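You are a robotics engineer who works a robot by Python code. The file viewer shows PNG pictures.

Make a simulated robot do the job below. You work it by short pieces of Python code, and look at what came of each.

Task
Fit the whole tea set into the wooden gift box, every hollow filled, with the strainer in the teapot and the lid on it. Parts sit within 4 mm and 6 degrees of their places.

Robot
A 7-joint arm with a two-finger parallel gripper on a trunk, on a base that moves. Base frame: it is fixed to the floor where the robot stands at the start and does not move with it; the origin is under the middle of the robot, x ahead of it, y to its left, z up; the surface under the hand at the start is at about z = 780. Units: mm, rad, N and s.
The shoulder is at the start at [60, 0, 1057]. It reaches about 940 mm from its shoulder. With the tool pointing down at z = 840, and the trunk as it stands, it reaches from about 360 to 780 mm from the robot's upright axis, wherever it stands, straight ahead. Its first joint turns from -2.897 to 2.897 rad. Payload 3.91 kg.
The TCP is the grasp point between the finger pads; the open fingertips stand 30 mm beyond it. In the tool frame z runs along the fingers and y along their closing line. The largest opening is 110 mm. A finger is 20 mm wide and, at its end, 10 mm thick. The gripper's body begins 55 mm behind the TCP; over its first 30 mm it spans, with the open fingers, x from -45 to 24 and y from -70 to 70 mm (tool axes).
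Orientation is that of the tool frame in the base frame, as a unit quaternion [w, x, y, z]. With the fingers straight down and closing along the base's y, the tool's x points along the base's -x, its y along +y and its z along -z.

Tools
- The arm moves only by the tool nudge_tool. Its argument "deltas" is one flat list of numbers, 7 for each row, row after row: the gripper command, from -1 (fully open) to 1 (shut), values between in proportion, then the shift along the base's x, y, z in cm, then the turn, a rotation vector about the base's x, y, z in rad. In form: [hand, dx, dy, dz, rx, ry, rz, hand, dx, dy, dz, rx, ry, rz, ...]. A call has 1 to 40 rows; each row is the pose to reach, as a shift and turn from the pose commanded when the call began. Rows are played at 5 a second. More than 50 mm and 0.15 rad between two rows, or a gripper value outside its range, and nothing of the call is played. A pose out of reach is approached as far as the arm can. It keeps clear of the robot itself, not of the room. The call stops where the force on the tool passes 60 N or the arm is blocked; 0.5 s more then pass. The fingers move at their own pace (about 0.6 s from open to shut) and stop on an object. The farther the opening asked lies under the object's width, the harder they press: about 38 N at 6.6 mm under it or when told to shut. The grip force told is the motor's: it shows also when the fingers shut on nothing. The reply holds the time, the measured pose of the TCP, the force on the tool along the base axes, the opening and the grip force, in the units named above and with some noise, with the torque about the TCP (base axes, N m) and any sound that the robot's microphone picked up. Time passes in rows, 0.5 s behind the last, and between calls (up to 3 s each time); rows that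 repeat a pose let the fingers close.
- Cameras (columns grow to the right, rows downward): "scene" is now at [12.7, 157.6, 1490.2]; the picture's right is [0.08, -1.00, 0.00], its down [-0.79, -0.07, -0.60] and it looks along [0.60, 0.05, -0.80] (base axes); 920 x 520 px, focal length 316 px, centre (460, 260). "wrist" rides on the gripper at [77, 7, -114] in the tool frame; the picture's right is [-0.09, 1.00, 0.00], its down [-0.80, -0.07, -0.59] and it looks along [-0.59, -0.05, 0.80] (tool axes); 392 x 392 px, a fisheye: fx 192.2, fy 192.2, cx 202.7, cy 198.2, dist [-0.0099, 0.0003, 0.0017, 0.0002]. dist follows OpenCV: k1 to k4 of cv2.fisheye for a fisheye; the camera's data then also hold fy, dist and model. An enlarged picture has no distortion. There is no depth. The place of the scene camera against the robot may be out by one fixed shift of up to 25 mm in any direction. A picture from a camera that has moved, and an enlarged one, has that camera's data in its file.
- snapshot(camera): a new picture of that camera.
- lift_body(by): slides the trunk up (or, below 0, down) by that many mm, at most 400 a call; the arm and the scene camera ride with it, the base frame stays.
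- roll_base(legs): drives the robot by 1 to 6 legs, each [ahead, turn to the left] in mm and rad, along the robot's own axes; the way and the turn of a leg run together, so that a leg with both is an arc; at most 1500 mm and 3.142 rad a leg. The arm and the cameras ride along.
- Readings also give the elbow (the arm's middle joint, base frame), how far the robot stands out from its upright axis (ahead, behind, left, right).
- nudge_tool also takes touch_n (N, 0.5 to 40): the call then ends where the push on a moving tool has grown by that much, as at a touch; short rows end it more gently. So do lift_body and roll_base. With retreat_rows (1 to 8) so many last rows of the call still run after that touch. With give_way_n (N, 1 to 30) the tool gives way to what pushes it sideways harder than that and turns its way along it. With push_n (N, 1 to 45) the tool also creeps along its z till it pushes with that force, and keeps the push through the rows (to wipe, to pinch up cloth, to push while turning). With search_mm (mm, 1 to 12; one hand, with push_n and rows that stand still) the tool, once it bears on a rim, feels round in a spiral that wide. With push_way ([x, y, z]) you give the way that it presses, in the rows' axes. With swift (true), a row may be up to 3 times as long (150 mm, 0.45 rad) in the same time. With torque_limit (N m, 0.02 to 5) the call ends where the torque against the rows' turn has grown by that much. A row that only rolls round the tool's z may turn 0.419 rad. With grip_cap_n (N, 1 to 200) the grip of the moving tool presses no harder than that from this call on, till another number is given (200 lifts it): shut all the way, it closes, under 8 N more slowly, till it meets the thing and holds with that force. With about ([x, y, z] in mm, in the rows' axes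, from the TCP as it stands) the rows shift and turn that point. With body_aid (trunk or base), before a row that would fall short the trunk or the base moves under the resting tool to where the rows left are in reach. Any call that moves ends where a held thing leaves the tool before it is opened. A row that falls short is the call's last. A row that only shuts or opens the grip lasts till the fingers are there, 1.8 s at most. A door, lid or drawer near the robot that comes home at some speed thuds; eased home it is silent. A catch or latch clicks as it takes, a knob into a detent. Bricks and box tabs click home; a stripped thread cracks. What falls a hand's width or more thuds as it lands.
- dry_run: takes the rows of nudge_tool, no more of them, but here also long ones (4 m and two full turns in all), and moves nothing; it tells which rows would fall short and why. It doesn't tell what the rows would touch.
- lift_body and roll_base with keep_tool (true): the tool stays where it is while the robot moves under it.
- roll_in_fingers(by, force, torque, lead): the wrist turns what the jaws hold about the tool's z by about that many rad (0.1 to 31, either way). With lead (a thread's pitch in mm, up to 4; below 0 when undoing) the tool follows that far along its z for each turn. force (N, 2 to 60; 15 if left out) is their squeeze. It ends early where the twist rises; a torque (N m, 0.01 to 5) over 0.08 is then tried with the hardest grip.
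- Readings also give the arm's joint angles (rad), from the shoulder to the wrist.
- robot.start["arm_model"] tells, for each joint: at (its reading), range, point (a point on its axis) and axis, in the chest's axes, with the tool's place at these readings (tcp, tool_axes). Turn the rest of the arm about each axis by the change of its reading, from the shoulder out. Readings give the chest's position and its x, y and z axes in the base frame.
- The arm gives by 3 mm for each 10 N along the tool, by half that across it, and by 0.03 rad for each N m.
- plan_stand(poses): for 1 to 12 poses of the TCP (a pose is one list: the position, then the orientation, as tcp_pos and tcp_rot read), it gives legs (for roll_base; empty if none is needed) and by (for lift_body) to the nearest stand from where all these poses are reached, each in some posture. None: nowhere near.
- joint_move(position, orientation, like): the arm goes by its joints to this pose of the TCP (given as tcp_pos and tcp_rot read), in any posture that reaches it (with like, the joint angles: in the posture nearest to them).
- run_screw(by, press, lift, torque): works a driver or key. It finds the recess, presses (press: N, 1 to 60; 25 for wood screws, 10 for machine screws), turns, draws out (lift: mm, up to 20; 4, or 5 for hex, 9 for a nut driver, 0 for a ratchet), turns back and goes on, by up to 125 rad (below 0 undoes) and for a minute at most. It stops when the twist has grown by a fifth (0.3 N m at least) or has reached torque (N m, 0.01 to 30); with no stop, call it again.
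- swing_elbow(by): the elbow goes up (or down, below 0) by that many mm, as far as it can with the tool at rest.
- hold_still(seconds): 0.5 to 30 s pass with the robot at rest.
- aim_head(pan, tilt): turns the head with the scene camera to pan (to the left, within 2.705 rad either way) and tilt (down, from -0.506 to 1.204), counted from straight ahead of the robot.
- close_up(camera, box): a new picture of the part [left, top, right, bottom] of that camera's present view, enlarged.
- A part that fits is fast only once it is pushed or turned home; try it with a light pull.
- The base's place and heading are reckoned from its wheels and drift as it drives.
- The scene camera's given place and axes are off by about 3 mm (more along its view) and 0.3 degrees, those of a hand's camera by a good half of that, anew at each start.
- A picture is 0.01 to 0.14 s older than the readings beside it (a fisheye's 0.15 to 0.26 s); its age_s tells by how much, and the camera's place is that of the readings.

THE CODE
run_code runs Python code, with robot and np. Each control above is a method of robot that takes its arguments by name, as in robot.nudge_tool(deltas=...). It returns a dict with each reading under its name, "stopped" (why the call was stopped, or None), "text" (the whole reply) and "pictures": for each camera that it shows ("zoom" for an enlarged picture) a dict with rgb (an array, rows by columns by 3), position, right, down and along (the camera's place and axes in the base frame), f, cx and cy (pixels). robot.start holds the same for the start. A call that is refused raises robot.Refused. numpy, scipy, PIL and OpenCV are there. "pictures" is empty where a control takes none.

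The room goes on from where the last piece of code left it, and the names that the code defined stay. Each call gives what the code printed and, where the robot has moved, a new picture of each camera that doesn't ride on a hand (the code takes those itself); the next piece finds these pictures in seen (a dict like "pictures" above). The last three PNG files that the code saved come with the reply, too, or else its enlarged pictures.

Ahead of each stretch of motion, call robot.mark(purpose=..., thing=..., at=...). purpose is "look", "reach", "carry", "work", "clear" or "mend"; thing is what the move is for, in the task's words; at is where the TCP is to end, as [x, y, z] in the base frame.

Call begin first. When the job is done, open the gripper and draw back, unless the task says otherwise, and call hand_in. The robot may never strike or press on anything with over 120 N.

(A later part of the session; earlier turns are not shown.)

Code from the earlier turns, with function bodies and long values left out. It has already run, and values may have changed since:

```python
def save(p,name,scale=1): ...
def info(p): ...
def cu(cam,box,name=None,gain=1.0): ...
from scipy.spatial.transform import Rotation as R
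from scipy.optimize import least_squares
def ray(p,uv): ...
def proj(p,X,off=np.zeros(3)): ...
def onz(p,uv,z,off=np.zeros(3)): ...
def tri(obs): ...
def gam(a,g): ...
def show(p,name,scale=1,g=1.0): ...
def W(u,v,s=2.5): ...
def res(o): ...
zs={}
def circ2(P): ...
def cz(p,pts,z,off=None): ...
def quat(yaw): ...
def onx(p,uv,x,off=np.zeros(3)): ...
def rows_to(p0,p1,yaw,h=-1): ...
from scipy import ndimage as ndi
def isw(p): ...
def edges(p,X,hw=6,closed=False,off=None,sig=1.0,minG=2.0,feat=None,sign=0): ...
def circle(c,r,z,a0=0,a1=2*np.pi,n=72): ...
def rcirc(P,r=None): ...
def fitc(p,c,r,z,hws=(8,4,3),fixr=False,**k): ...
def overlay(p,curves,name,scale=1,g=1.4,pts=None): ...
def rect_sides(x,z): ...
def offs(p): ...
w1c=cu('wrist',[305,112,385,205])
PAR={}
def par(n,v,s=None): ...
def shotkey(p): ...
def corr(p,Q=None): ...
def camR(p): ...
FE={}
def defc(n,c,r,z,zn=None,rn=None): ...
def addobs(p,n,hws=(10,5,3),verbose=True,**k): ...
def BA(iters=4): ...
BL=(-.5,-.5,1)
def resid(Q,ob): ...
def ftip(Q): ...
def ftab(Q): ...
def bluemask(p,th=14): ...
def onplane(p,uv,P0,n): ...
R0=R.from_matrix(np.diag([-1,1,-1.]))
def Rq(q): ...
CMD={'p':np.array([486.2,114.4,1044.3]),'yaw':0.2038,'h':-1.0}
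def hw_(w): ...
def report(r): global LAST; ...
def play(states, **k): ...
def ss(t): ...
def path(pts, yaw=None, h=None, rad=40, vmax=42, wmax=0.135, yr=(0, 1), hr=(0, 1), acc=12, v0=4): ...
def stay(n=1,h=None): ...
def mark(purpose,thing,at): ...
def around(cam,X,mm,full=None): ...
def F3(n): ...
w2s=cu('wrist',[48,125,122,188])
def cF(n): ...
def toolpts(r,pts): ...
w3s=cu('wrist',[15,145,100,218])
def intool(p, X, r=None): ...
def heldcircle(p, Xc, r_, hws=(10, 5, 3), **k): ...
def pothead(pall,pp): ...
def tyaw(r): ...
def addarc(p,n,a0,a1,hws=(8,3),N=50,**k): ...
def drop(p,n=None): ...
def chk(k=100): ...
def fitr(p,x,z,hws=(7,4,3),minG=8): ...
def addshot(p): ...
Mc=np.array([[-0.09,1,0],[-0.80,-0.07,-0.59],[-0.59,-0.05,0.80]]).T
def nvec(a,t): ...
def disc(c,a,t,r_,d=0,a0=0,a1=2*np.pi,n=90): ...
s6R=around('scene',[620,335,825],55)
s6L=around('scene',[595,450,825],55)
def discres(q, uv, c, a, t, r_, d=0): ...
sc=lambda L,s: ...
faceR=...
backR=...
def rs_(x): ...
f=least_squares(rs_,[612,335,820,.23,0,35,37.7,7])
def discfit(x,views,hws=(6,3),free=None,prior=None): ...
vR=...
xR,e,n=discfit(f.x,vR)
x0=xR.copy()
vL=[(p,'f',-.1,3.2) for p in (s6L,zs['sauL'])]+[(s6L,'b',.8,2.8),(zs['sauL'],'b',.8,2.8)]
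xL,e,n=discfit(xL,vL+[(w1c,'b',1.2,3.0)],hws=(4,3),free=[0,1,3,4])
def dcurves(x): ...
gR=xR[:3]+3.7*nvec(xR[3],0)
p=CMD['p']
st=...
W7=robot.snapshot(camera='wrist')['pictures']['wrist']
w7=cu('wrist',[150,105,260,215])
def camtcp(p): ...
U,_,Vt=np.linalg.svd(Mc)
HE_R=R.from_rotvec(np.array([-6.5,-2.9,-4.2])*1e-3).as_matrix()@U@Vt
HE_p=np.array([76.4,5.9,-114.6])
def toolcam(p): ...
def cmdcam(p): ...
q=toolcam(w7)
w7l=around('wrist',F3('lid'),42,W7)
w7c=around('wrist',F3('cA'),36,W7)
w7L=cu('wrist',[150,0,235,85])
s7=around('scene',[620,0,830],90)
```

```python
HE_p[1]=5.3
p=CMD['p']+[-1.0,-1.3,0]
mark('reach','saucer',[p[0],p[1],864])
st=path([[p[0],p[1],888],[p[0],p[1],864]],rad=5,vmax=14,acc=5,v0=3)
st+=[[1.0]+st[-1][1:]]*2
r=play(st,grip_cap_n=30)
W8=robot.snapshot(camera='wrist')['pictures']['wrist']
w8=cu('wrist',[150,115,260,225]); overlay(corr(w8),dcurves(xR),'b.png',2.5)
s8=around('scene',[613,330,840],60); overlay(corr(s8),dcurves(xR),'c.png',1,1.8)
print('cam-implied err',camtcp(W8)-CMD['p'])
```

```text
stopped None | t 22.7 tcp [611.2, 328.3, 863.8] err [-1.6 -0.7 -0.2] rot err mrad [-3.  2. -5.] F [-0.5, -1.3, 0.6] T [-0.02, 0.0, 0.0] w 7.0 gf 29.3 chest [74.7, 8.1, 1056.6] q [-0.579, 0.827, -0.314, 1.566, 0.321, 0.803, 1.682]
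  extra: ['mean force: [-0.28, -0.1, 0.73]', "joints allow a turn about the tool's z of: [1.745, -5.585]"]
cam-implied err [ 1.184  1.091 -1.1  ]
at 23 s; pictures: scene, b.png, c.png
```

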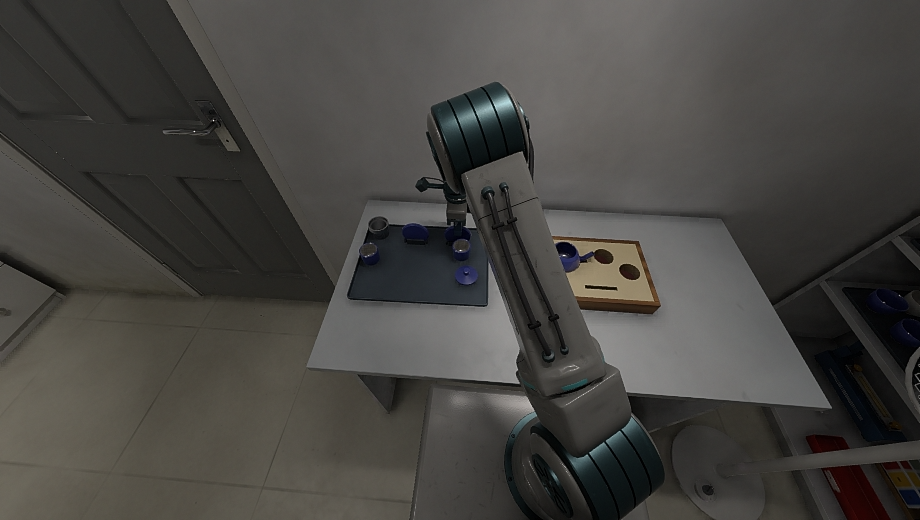

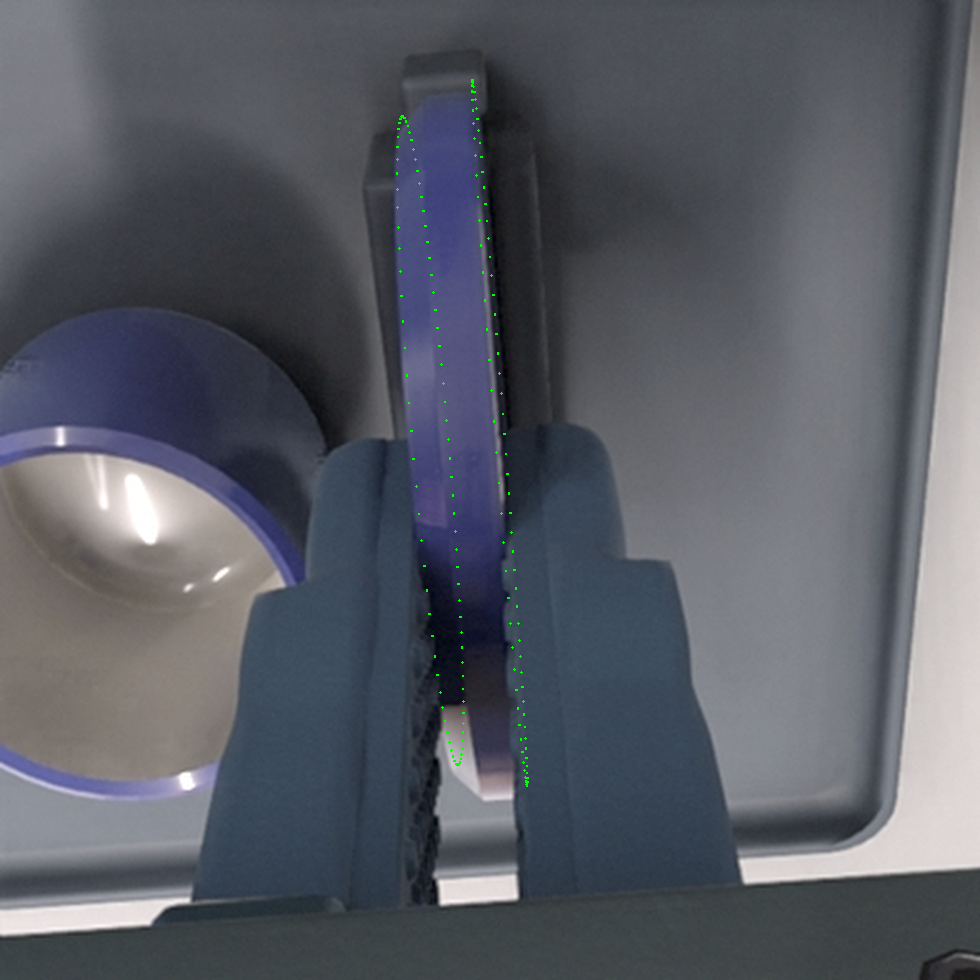

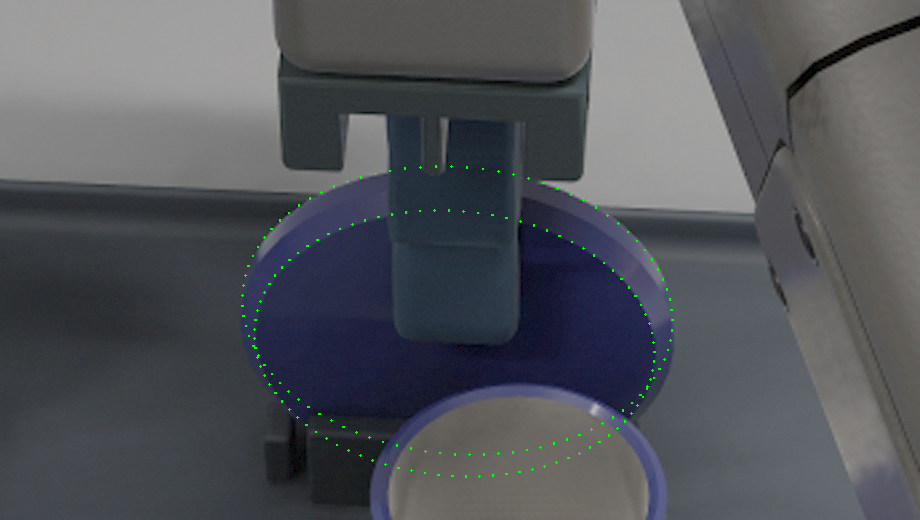

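```python
S=F3('SR'); p=CMD['p'].copy()
mark('carry','saucer',[S[0],S[1],872])
t=[S[0]-0.6,S[1]-1.2]
st=path([[p[0],p[1],960],[t[0],t[1],962],[t[0],t[1],911]],yaw=PAR['ba']-np.pi/2,rad=[50,35],vmax=42,yr=(.2,.9))
r=play(st)
W9=robot.snapshot(camera='wrist')['pictures']['wrist']; show(W9,'a.png',2.5)
w9=cu('wrist',[145,105,255,215]); overlay(corr(w9),rect_sides([PAR[a] for a in FE['SR'][1:6]],PAR['zf']),'b.png',2.5,1.2)
print('cam-implied err',camtcp(W9)-CMD['p'])
```

```text
stopped None | t 26.2 tcp [548.4, -62.2, 910.8] err [-1.8 -0.9 -0.2] rot err mrad [0. 0. 7.] F [0.3, 0.2, -0.7] T [-0.03, -0.01, -0.01] w 7.0 gf 29.4 chest [74.7, 8.0, 1056.7] q [0.044, 0.475, -0.424, 2.103, 0.328, 0.627, 0.86]
  extra: ["joints allow a turn about the tool's z of: [2.793, -5.236]"]
cam-implied err [ 0.302 -0.844 -0.6  ]
at 26 s; pictures: scene, a.png, b.png
```

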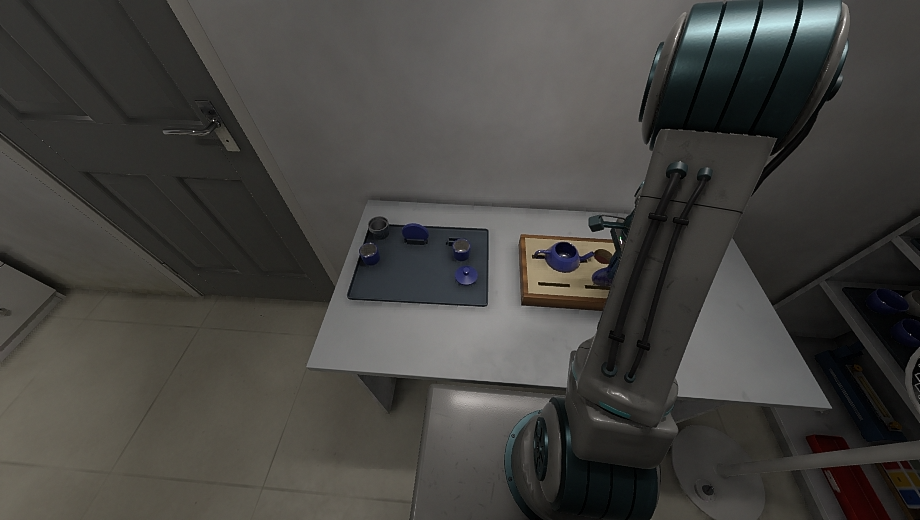

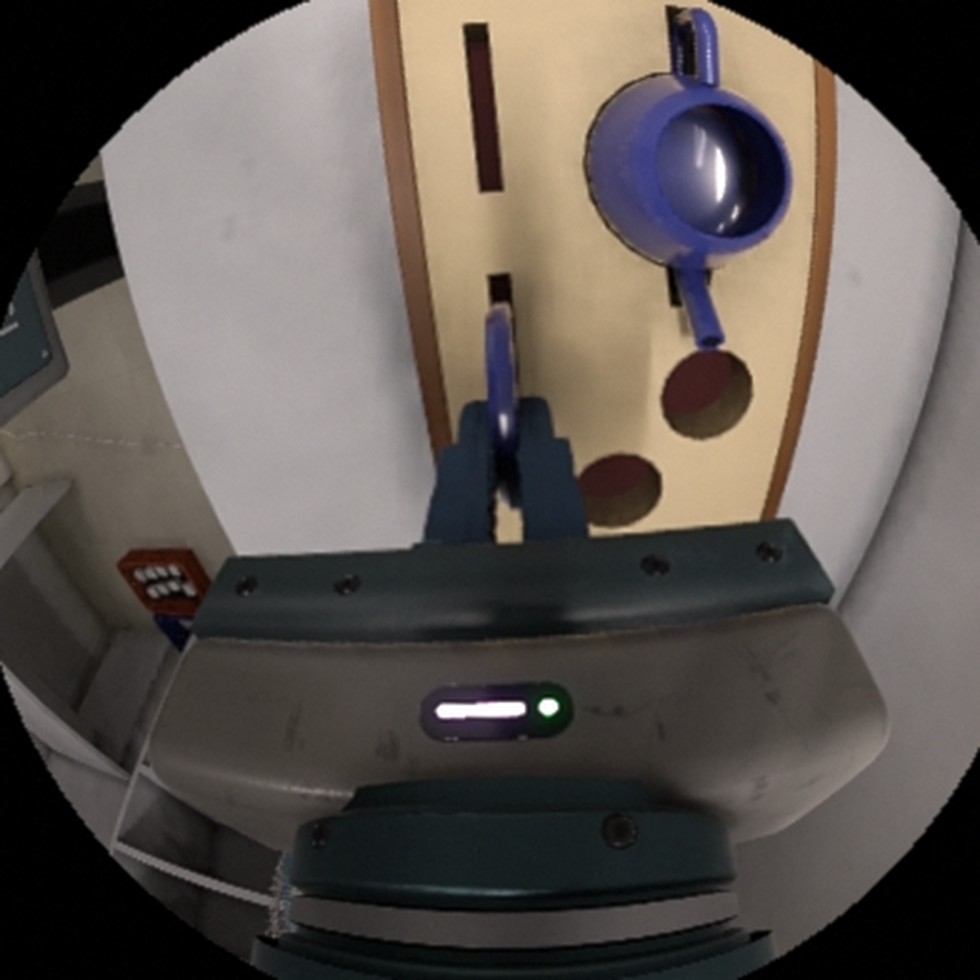

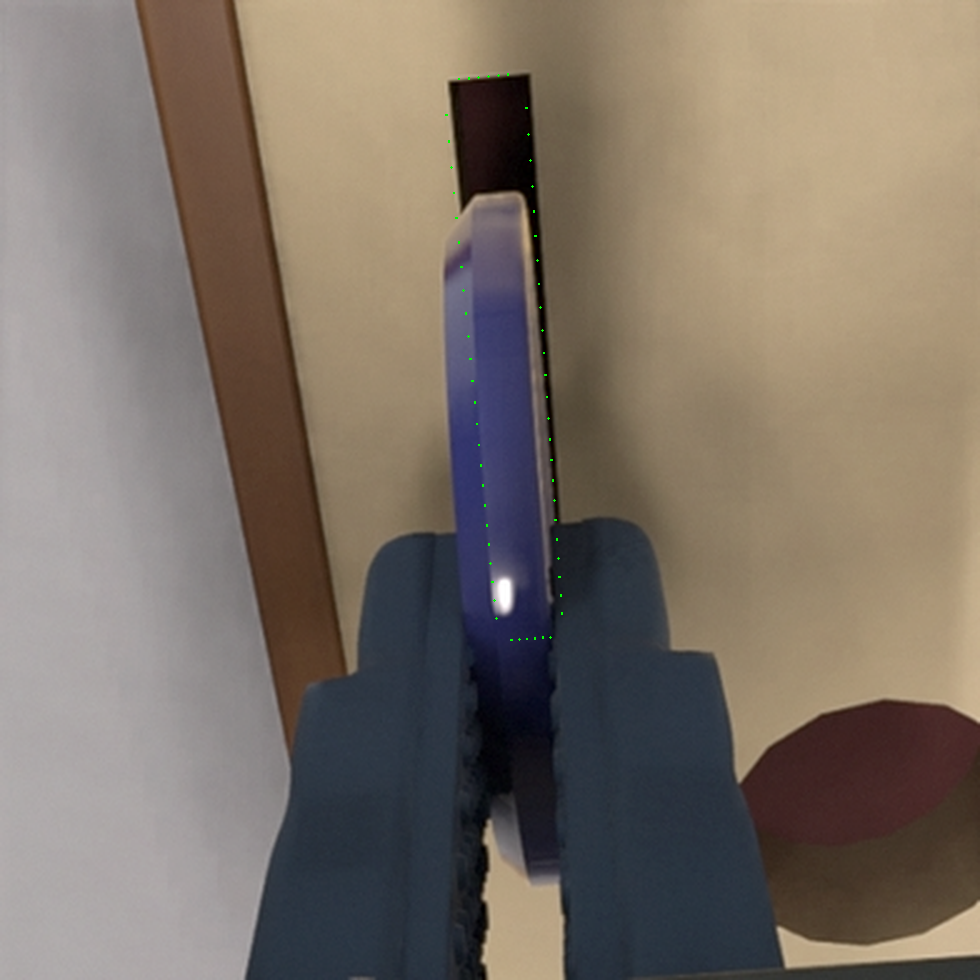

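```python
w9L=around('wrist',F3('SL'),46,W9); w9a=around('wrist',F3('H1'),38,W9); w9b=around('wrist',F3('H2'),38,W9)
defc('potS',F3('pots'),26.7,854,None,'potr'); w9p=around('wrist',F3('potS'),38,W9); s9=around('scene',[585,20,830],95)
addobs(w9L,'SL',hws=(16,4,3)); addobs(w9a,'H1',hws=(12,4,3),feat=(.5,.5,0),sign=1); addobs(w9b,'H2',hws=(12,4,3),feat=(.5,.5,0),sign=1)
addobs(w9p,'potS',hws=(12,5,3),feat=(0,0,1),sign=1); addobs(s9,'potS',hws=(6,4,3),feat=(0,0,1),sign=1); addobs(s9,'SL')
BA(); chk(6); print(F3('potS')-F3('Hp'))
def totool(p,X):
    q=corr(p); return HE_p+((np.atleast_2d(X)-q['position'])@camR(q))@HE_R.T
def saucer_in_tool(p,uvA,uvB,r_=37.85):
    q=toolcam(p); d=ray(q,[uvA,uvB])[:,[0,2]]; d/=np.linalg.norm(d,axis=1,keepdims=True)
    half=np.arccos(d[0]@d[1])/2; m=d.sum(0); m/=np.linalg.norm(m)
    return HE_p[[0,2]]+m*r_/np.sin(half), m
print('saucer x,z',saucer_in_tool(w9,W(497,193),W(547,884)))
print('at pick',totool(w8,gR),saucer_in_tool(w8,W(447,96),W(497,799)))
u=np.array([-np.sin(PAR['ba']),np.cos(PAR['ba']),0])
T=totool(w9,[F3('SR')+u*39.3,F3('SR'),F3('SR')-u*39.3]); print('slot',T)
q=toolcam(w9); print('slot end',onz(q,[W(448,81),W(529,73)],T[0,2]))
print('saucer faces',onz(q,[W(444,260),W(530,260)],30),onz(q,[W(527,205)],48),onz(q,[W(459,560),W(550,560)],10))
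overlay(corr(s9),[cF('Hp'),cF('potS')]+rect_sides([PAR[a] for a in FE['SR'][1:6]],PAR['zf']),'c.png',1.2)
```

```text
SL w[540.3, [527.026  50.978   0.218  77.389   9.882] 0.0
H1 w[540.3, [652.806 -62.477  25.365] (0.16, 71)
H2 w[540.3, [ 621.597 -126.869   25.367] (0.15, 57)
potS w[540.3, [615.374  40.191  26.135] (0.11, 64)
potS s[54.7,  [616.846  41.256  26.604] (0.09, 72)
SL s[54.7,  [526.691  52.272   0.215  78.886  10.152] 0.05
rms 0.28575350548001516 last step 0.001322921293360874
sp0=11.10±1.19; sr0=-4.75±1.23; wp0=-0.04±0.43; wr0=-2.29±1.13; sp1=5.87±0.96; sr1=-4.58±1.59; wp1=0.24±0.64; wr1=5.53±1.40; sp2=-0.88±1.44; sr2=-3.31±1.56; wp2=-1.84±0.86; wr2=-0.04±1.61; b0x=0.89±0.59; b0y=-0.36±0.78; b0a=3.10±1.21; Hpx=615.73±0.54; Hpy=41.18±0.47; zf=820.10±1.04; Hpr=46.46±0.11; H1x=653.95±0.68; H1y=-63.18±0.64; Hr=25.71±0.06; H2x=622.24±0.72; H2y=-128.50±0.73; potx=483.07±0.56; poty=413.80±0.59; potz=846.45±1.05; potr=26.67±0.06; cAx=574.38±0.49; cAy=307.22±0.47; cz=828.37±1.06; cr=22.01±0.05; cBx=488.82±0.74; cBy=541.74±0.83; stx=585.00±1000.00; sty=551.00±1000.00; stz=832.00±1000.00; str=28.70±1000.00; lidx=509.43±0.44; lidy=274.92±0.41; lidz=793.33±1.09; lidr=30.06±0.06; SLx=526.37±0.45; SLy=52.16±0.41; SRx=551.02±0.57; SRy=-60.37±0.58; ba=0.22±0.00; SLen=78.67±0.19; SW=10.06±0.05; potgx=483.55±0.59; potgy=413.34±0.61; pothx=615.93±0.55; pothy=39.11±0.49; pothz=893.72±1.00; potsx=616.84±0.55; potsy=41.52±0.50; potsz=855.04±1.02; potSx=616.57±0.58; potSy=41.10±0.49; potSz=853.66±1.07
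[('SL', 'w[540.3', 0.05), ('H1', 'w[540.3', 0.58), ('H2', 'w[540.3', 0.52), ('potS', 'w[540.3', 0.23), ('potS', 's[54.7,', 0.18), ('SL', 's[54.7,', 0.16)]
w[540.3, 13.9, 1024.7][0 [-0.3  0.3  2.6  1.2  1.9 -0.7]
s[54.7, 164.7, 1490.2][0 [ 0.  -0.  -0.1 -0.   0.4 -0. ]
[ 0.846 -0.078 33.562]
saucer x,z (array([-0.704, 44.068]), array([-0.437,  0.899]))
at pick [[-0.066  0.139 45.259]] (array([-1.146, 44.248]), array([-0.439,  0.899]))
slot [[ 39.625   0.449  94.297]
 [  0.325   0.346  94.264]
 [-38.975   0.243  94.231]]
slot end [[39.857 -4.681 94.297]
 [39.9    5.467 94.297]]
saucer faces [[36.195 -3.63  30.   ]
 [35.514  4.278 30.   ]] [[35.868  4.271 48.   ]] [[15.633 -3.973 10.   ]
 [14.919  4.166 10.   ]]
at 26 s; pictures: c.png
```

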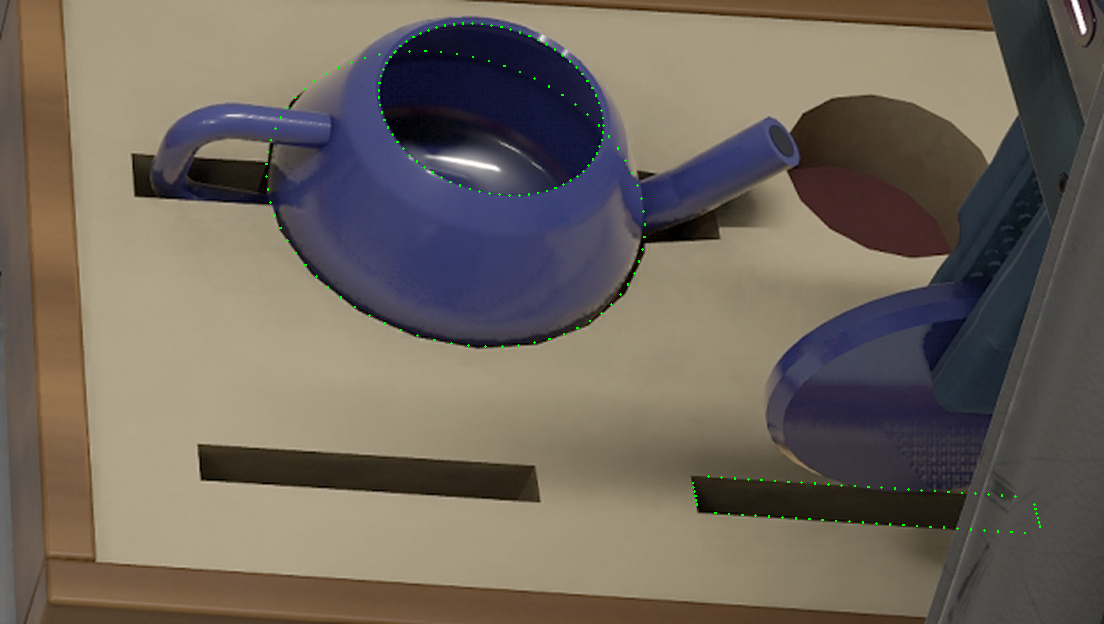

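```python
def descend(p,zend,touch=4,vmax=5):
    z0=CMD['p'][2]
    st=path([[p[0],p[1],z0-5],[p[0],p[1],zend]],rad=2,vmax=vmax,acc=1.5,v0=1.2)
    r=play(st,touch_n=touch)
    Wn=robot.snapshot(camera='wrist')['pictures']['wrist']
    if r['stopped']:
        z=(r['tcp_pos'][2]+camtcp(Wn)[2])/2; CMD['p']=np.array([p[0],p[1],z]); print('   z estimate',z)
    return r,Wn
p=CMD['p']+[-0.1,0.8,0]
r,W10=descend(p,867.5)
show(W10,'a.png',2.5)
w10L=around('wrist',F3('SL'),46,W10); w10a=around('wrist',F3('H1'),38,W10); w10=cu('wrist',[145,105,255,215]); show(w10,'b.png',2)
addobs(w10a,'H1',hws=(14,4,3),feat=(.5,.5,0),sign=1)
s10=around('scene',[560,-40,830],70); show(s10,'c.png',1,1.5)
print(saucer_in_tool(w10,W(497,193),W(547,884)),totool(w10,F3('SR')))
```

```text
planned end [550.103 -60.542 867.5  ]
stopped stopped in row 12: the force on the tool changed by as much as was asked; the commanded pose now lies on the row's line, as far along as the tool got | t 29.1 tcp [548.8, -61.1, 872.8] err [0. 0. 0.] rot err mrad [0. 0. 7.] F [-0.4, 1.0, 1.1] T [0.0, 0.02, -0.01] w 7.0 gf 29.3 chest [74.7, 8.0, 1056.6] q [0.087, 0.557, -0.37, 2.115, 0.386, 0.532, 0.812]
  extra: ["joints allow a turn about the tool's z of: [2.793, -5.236]", "stopped in row 12: the force on the tool changed by as much as was asked; the commanded pose now lies on the row's line, as far along as the tool got"]
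   z estimate 872.4499999999999
H1 w[540.2, [655.398 -62.885  26.013] (0.17, 67)
(array([-0.704, 44.068]), array([-0.437,  0.899])) [[-1.627 -0.571 53.404]]
at 29 s; pictures: scene, a.png, b.png, c.png
```

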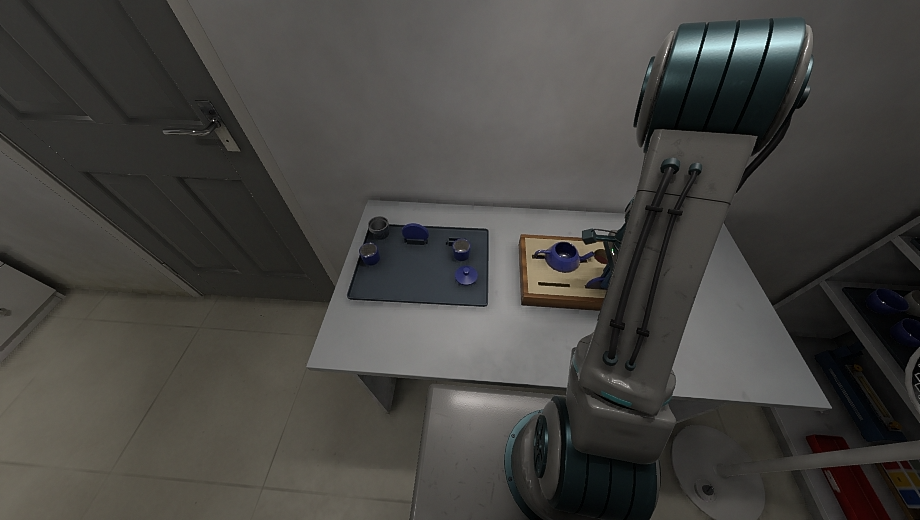

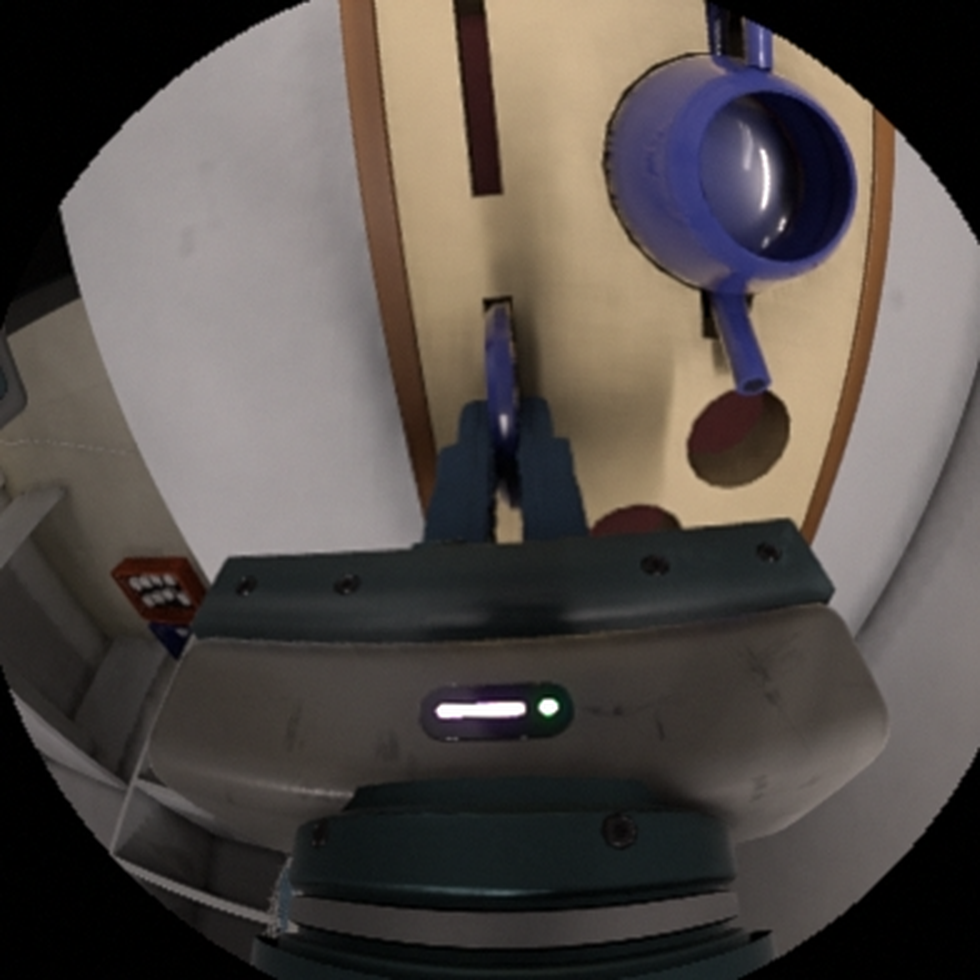

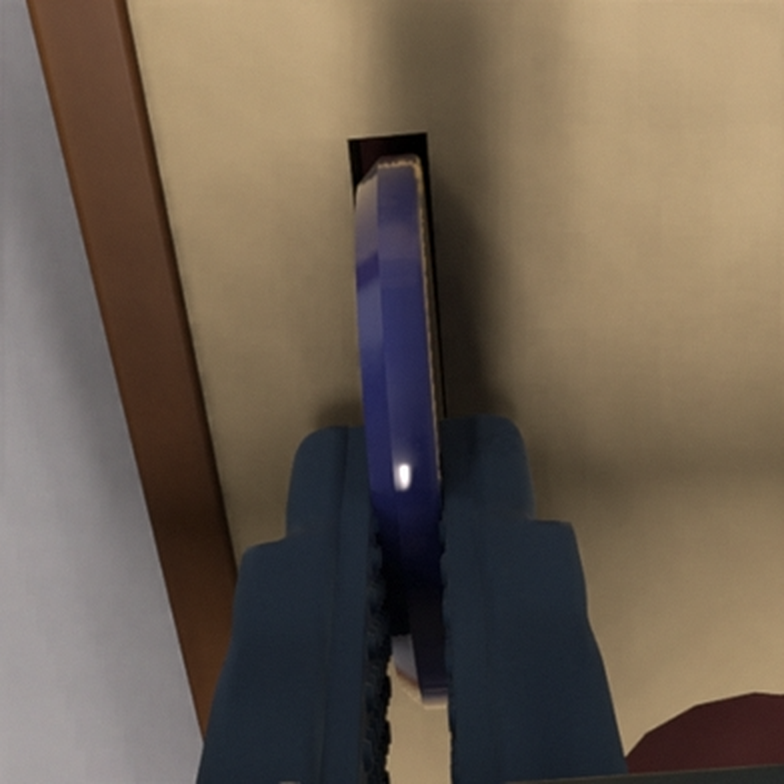

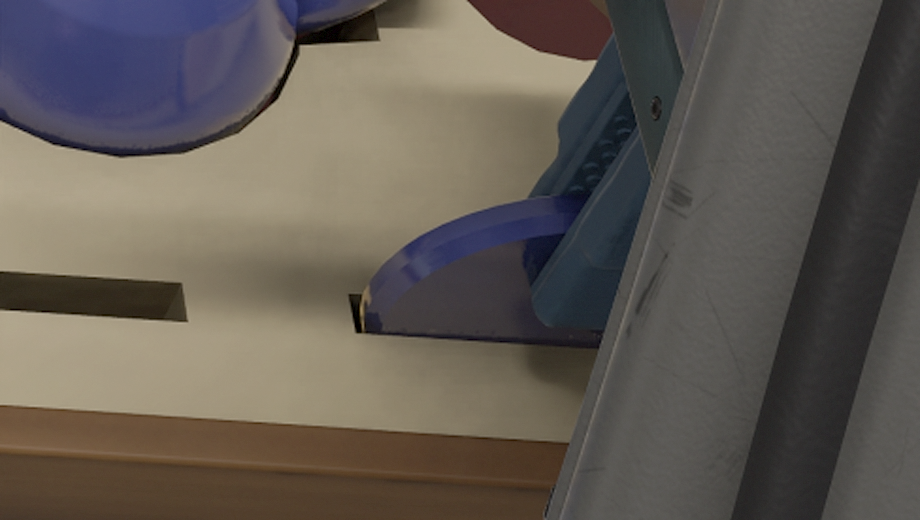

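```python
mark('clear','saucer',CMD['p']+[0,0,45])
r=play(stay(1,hw_(30)))
gL=xL[:3]+3.7*nvec(xL[3],0); t=gL[:2]+[-1.0,-1.3]; p=CMD['p'].copy()
mark('reach','saucer',[t[0],t[1],864])
st=path([[p[0],p[1],935],[t[0],t[1],935],[t[0],t[1],864]],yaw=0.235-np.pi/2,rad=[36,38],vmax=45,acc=10,v0=3)
r=play(st)
W11=robot.snapshot(camera='wrist')['pictures']['wrist']; show(W11,'a.png',2,1.3)
w11=cu('wrist',[150,115,260,225]); overlay(corr(w11),dcurves(xL),'b.png',2.5)
s11=around('scene',[586,447,840],60); overlay(corr(s11),dcurves(xL),'c.png',1,1.8)
print('cam-implied err',camtcp(W11)-CMD['p'])
```

```text
stopped None | t 29.6 tcp [548.8, -61.1, 872.7] err [-1.3 -0.6  0.3] rot err mrad [0. 0. 7.] F [-0.3, 0.2, -0.4] T [-0.02, 0.01, -0.02] w 30.1 gf 0.0 chest [74.7, 8.0, 1056.6] q [0.087, 0.557, -0.37, 2.115, 0.386, 0.532, 0.812]
  extra: ['mean force: [-0.1, 0.04, 0.48]', "joints allow a turn about the tool's z of: [2.793, -5.236]"]
stopped None | t 34.0 tcp [585.1, 444.5, 863.8] err [-0.2 -1.9 -0.2] rot err mrad [-3. -0. -7.] F [-0.8, -0.5, 0.6] T [-0.01, 0.02, 0.04] w 30.1 gf 0.1 chest [74.7, 8.2, 1056.6] q [-0.742, 0.941, -0.323, 1.328, 0.325, 0.927, 1.892]
  extra: ["joints allow a turn about the tool's z of: [1.396, -5.76]"]
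cam-implied err [ 1.119  1.121 -0.1  ]
at 34 s; pictures: scene, a.png, b.png, c.png
```

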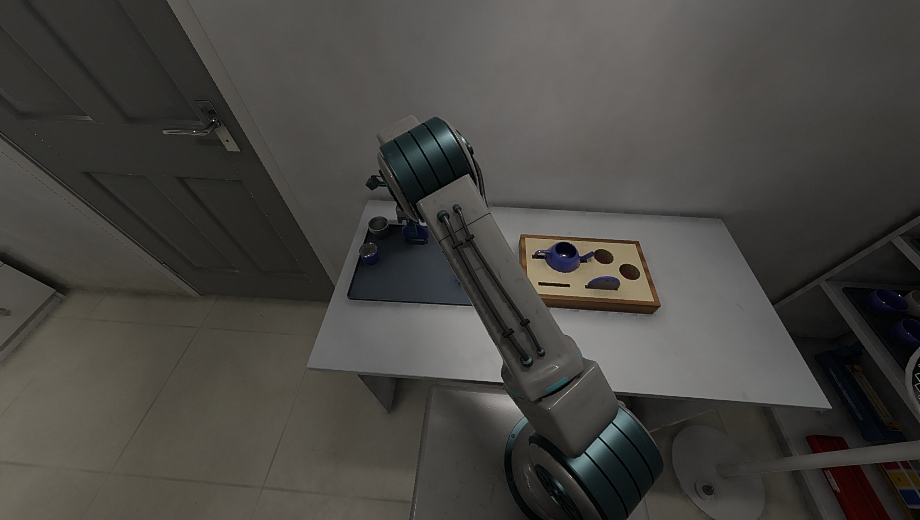

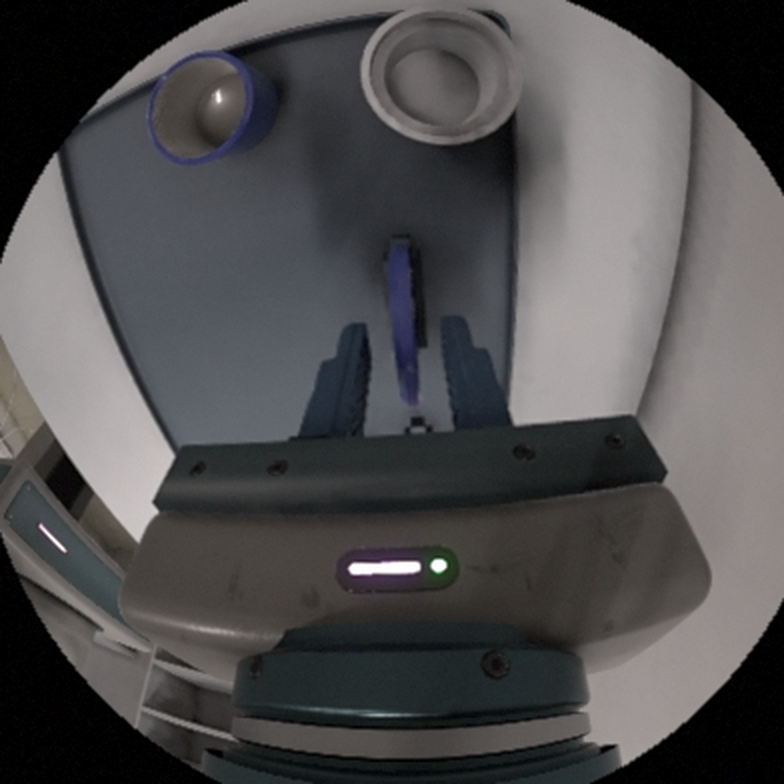

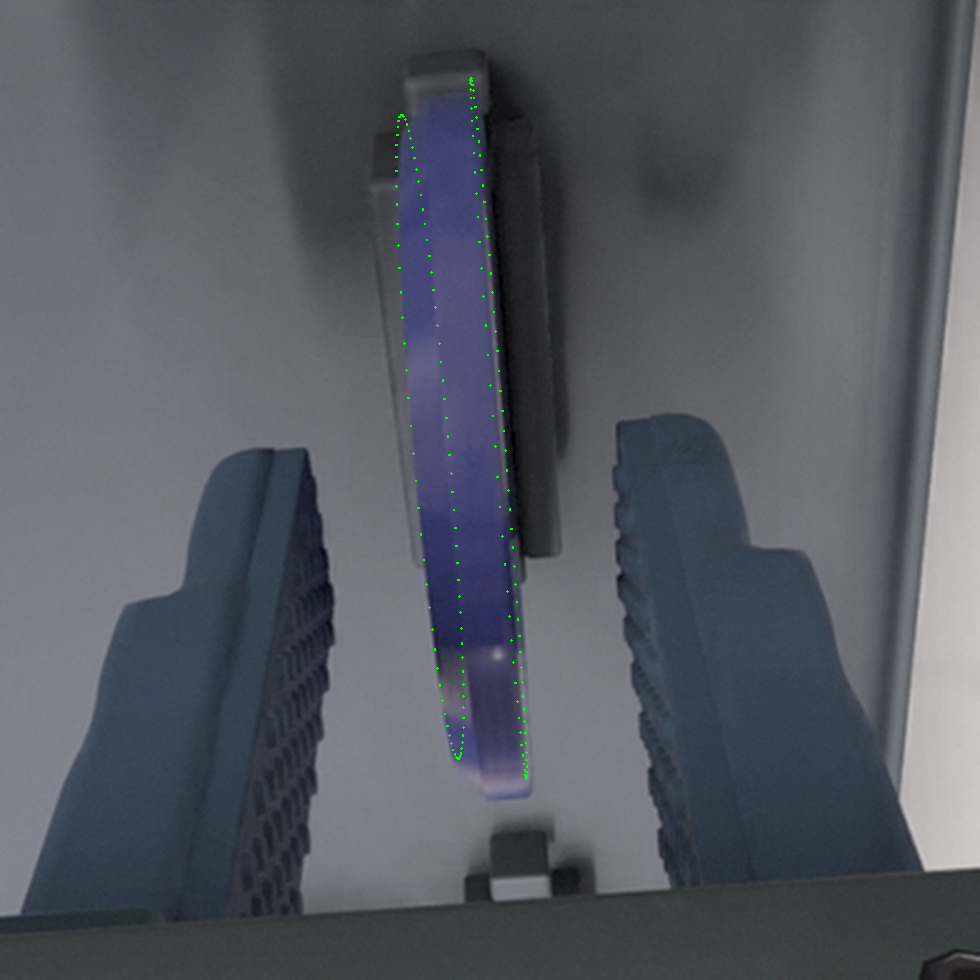

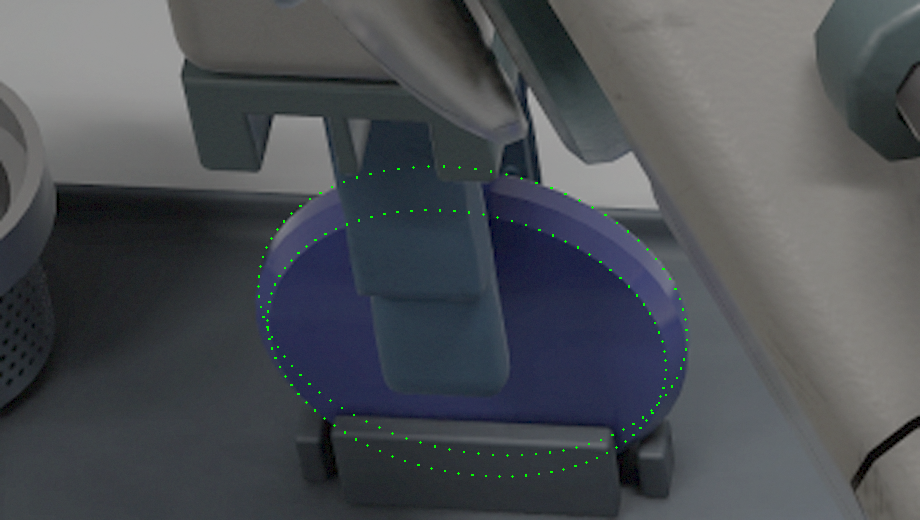

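```python
w11c=around('wrist',F3('cB'),36,W11); w11s=cu('wrist',[172,0,268,84]); s11b=around('scene',[585,-20,830],130); s11s=around('scene',[583,557,815],50)
addobs(w11c,'cB',hws=(16,6,3),feat=BL,sign=1)
r=play(stay(2,1.0),grip_cap_n=30)
assert 5<r['gripper_width']<9
S=F3('SL'); p=CMD['p'].copy()
mark('carry','saucer',[S[0],S[1],872])
t=[S[0]-0.9,S[1]-0.5]
st=path([[p[0],p[1],945],[t[0],t[1],948],[t[0],t[1],911]],yaw=PAR['ba']-np.pi/2,rad=[45,28],vmax=42,yr=(.2,.9))
r=play(st)
W12=robot.snapshot(camera='wrist')['pictures']['wrist']
w12=cu('wrist',[145,105,255,215]); overlay(corr(w12),rect_sides([PAR[a] for a in FE['SL'][1:6]],PAR['zf']),'b.png',2.5,1.2)
print('cam-implied err',camtcp(W12)-CMD['p'])
w12p=around('wrist',F3('potS'),38,W12); addobs(w12p,'potS',hws=(14,5,3),feat=(0,0,1),sign=1)
show(s11b,'a.png',1,1.3); s12=around('scene',[526,52,845],65); show(s12,'c.png',1,1.5)
```

```text
cB w[574.8, [489.067 541.375  22.148] (0.09, 72)
stopped None | t 35.1 tcp [585.3, 444.5, 863.5] err [ 0.  -1.9 -0.5] rot err mrad [-2.  4.  0.] F [-0.3, 0.1, -0.5] T [0.06, 0.03, 0.02] w 6.6 gf 30.6 chest [74.7, 8.2, 1056.6] q [-0.74, 0.942, -0.321, 1.326, 0.325, 0.929, 1.887]
  extra: ['mean force: [-0.05, -0.21, 0.3]', "joints allow a turn about the tool's z of: [1.396, -5.76]"]
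stopped None | t 38.6 tcp [524.3, 50.4, 910.7] err [-1.2 -1.3 -0.3] rot err mrad [3. 0. 1.] F [0.8, -0.6, -0.9] T [0.0, 0.0, -0.04] w 6.6 gf 30.5 chest [74.7, 8.0, 1056.6] q [-0.234, 0.415, -0.417, 2.211, 0.312, 0.567, 1.138]
  extra: ["joints allow a turn about the tool's z of: [2.618, -5.411]"]
cam-implied err [ 0.336 -1.443  0.1  ]
potS w[515.6, [617.066  40.596  26.551] (0.16, 70)
at 39 s; pictures: scene, b.png, a.png, c.png
```

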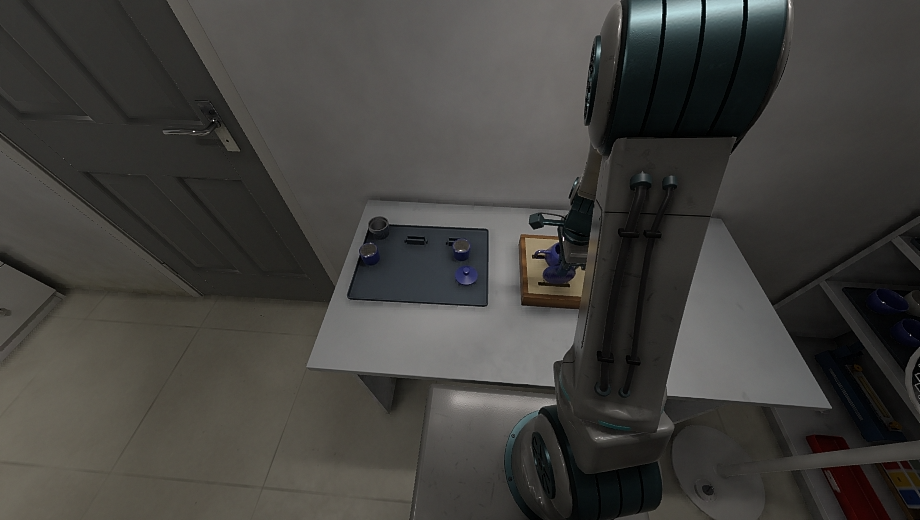

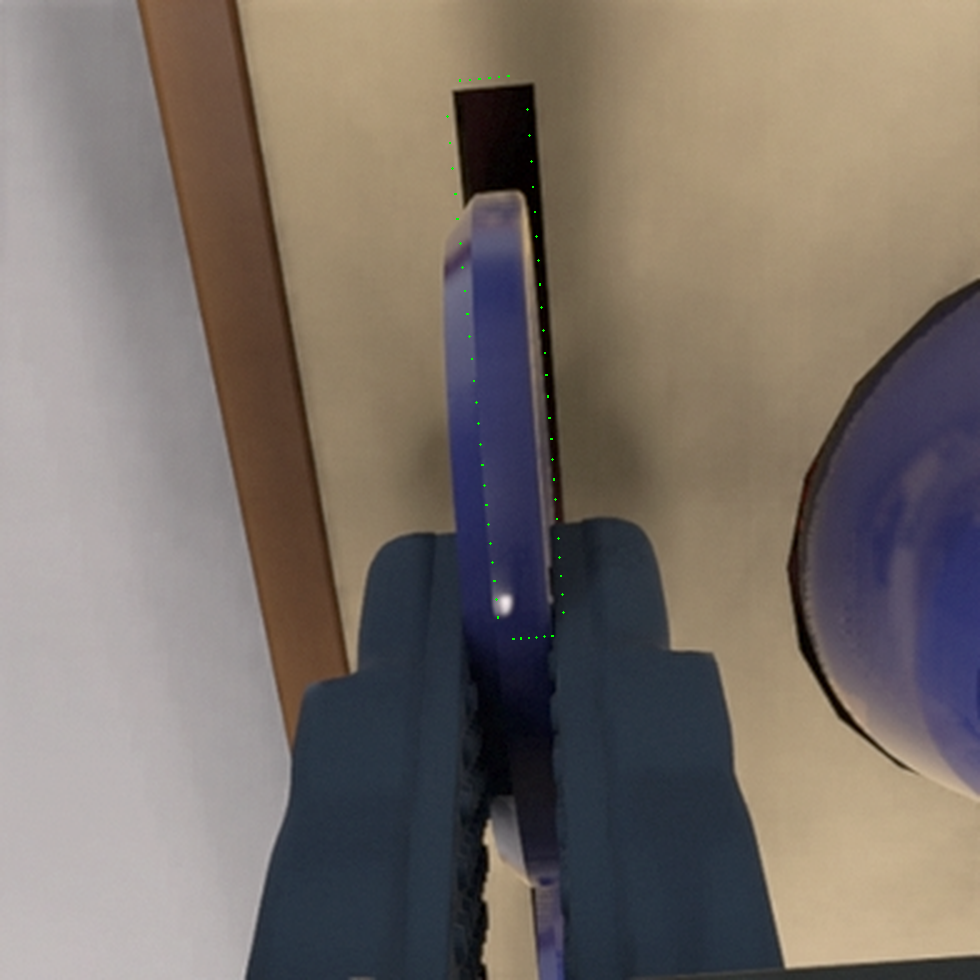

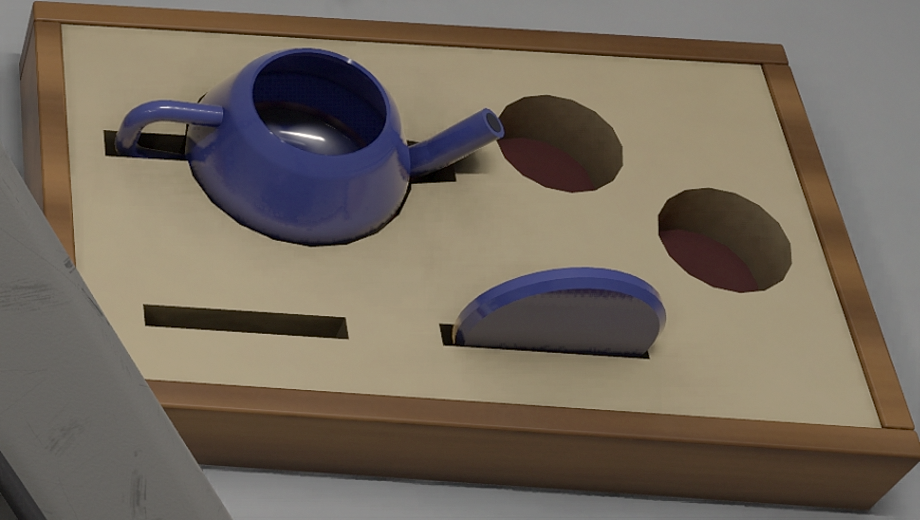

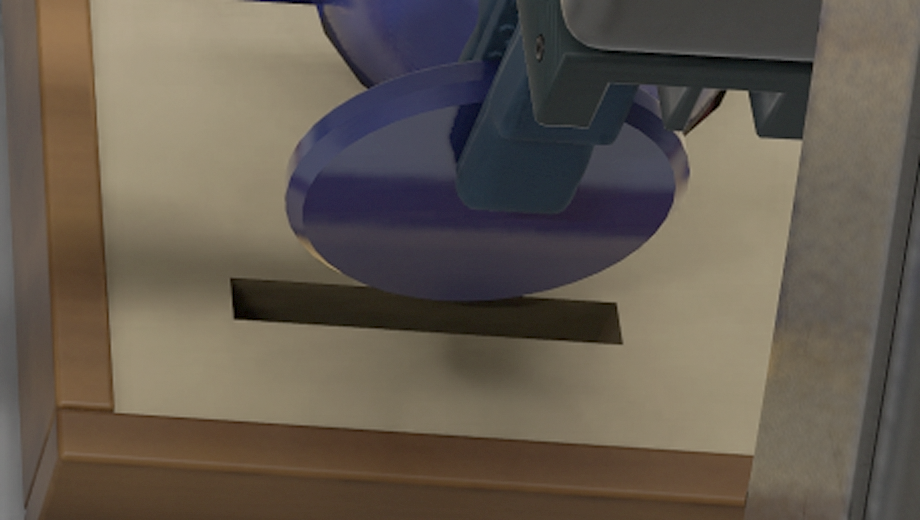

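```python
p=CMD['p']+[0.5,-0.1,0]
r,W13=descend(p,868.5)
w13=cu('wrist',[145,105,255,215]); show(w13,'b.png',2)
s13=around('scene',[526,52,835],65); show(s13,'c.png',1,1.5)
s13c=around('scene',F3('cA')-[0,0,20],45); s13B=around('scene',F3('cB')-[0,0,20],45); s13s=around('scene',[583,557,812],48); s13l=around('scene',F3('lid'),42)
addobs(s13c,'cA',hws=(10,5,3),feat=BL,sign=1);addobs(s13B,'cB',hws=(10,5,3),feat=BL,sign=1)
BA()
def profile(p,c,zs_,th=22,frac=.97,m=None):
    q=corr(p); m=ndi.binary_fill_holes(bluemask(p)>th) if m is None else m; out=[]
    for z in zs_:
        best=0
        for r_ in np.arange(5,35,0.1):
            uv=proj(q,circle(c,r_,z,n=180)); ok=ndi.map_coordinates(m.astype(float),[uv[:,1]-.5,uv[:,0]-.5],order=1)>0.5
            if ok.mean()>frac: best=r_
        out.append((z,round(float(best),1)))
    return out
c=F3('cA'); overlay(corr(s13c),[circle(c,25,PAR['cz']),circle(c,24.2,PAR['cz']-16),circle(c,23,788),circle(c,21,783)],'a.png',1.5,1.9)
```

```text
planned end [525.967  51.557 868.5  ]
stopped stopped in row 12: the force on the tool changed by as much as was asked; the commanded pose now lies on the row's line, as far along as the tool got | t 41.5 tcp [524.4, 51.8, 871.3] err [0. 0. 0.] rot err mrad [3. 0. 1.] F [0.3, -0.3, 1.3] T [0.02, -0.02, -0.03] w 6.6 gf 30.6 chest [74.7, 8.0, 1056.6] q [-0.18, 0.504, -0.354, 2.218, 0.382, 0.471, 1.079]
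  extra: ["joints allow a turn about the tool's z of: [2.618, -5.411]", "stopped in row 12: the force on the tool changed by as much as was asked; the commanded pose now lies on the row's line, as far along as the tool got"]
   z estimate 871.8
cA s[54.6,  [574.335 307.043  21.982] (0.05, 72)
cB s[54.6,  [488.818 541.555  22.016] (0.08, 72)
rms 0.2966444601333974 last step 0.000906261486630217
sp0=11.01±1.13; sr0=-4.84±1.20; wp0=-0.12±0.39; wr0=-1.62±1.07; sp1=5.73±0.94; sr1=-4.25±1.47; wp1=0.26±0.61; wr1=4.79±1.28; sp2=-0.04±1.24; sr2=-3.10±1.33; wp2=-1.60±0.83; wr2=-0.12±1.45; b0x=0.94±0.56; b0y=-0.14±0.74; b0a=3.12±1.15; Hpx=615.60±0.48; Hpy=41.24±0.42; zf=820.24±0.98; Hpr=46.40±0.09; H1x=653.76±0.59; H1y=-63.02±0.56; Hr=25.69±0.05; H2x=622.07±0.62; H2y=-128.27±0.63; potx=483.23±0.48; poty=413.50±0.48; potz=846.54±1.00; potr=26.62±0.05; cAx=574.39±0.42; cAy=307.00±0.39; cz=828.49±1.01; cr=21.99±0.04; cBx=489.01±0.61; cBy=541.26±0.64; stx=585.00±1000.00; sty=551.00±1000.00; stz=832.00±1000.00; str=28.70±1000.00; lidx=509.49±0.39; lidy=274.75±0.35; lidz=793.52±1.03; lidr=30.03±0.05; SLx=526.35±0.40; SLy=52.24±0.38; SRx=550.94±0.50; SRy=-60.17±0.51; ba=0.22±0.00; SLen=78.58±0.16; SW=10.04±0.05; potgx=483.70±0.52; potgy=413.03±0.51; pothx=615.84±0.49; pothy=39.18±0.45; pothz=893.75±0.96; potsx=616.73±0.48; potsy=41.59±0.46; potsz=855.13±0.98; potSx=616.53±0.51; potSy=41.16±0.44; potSz=853.66±1.01
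at 41 s; pictures: scene, b.png, c.png, a.png
```

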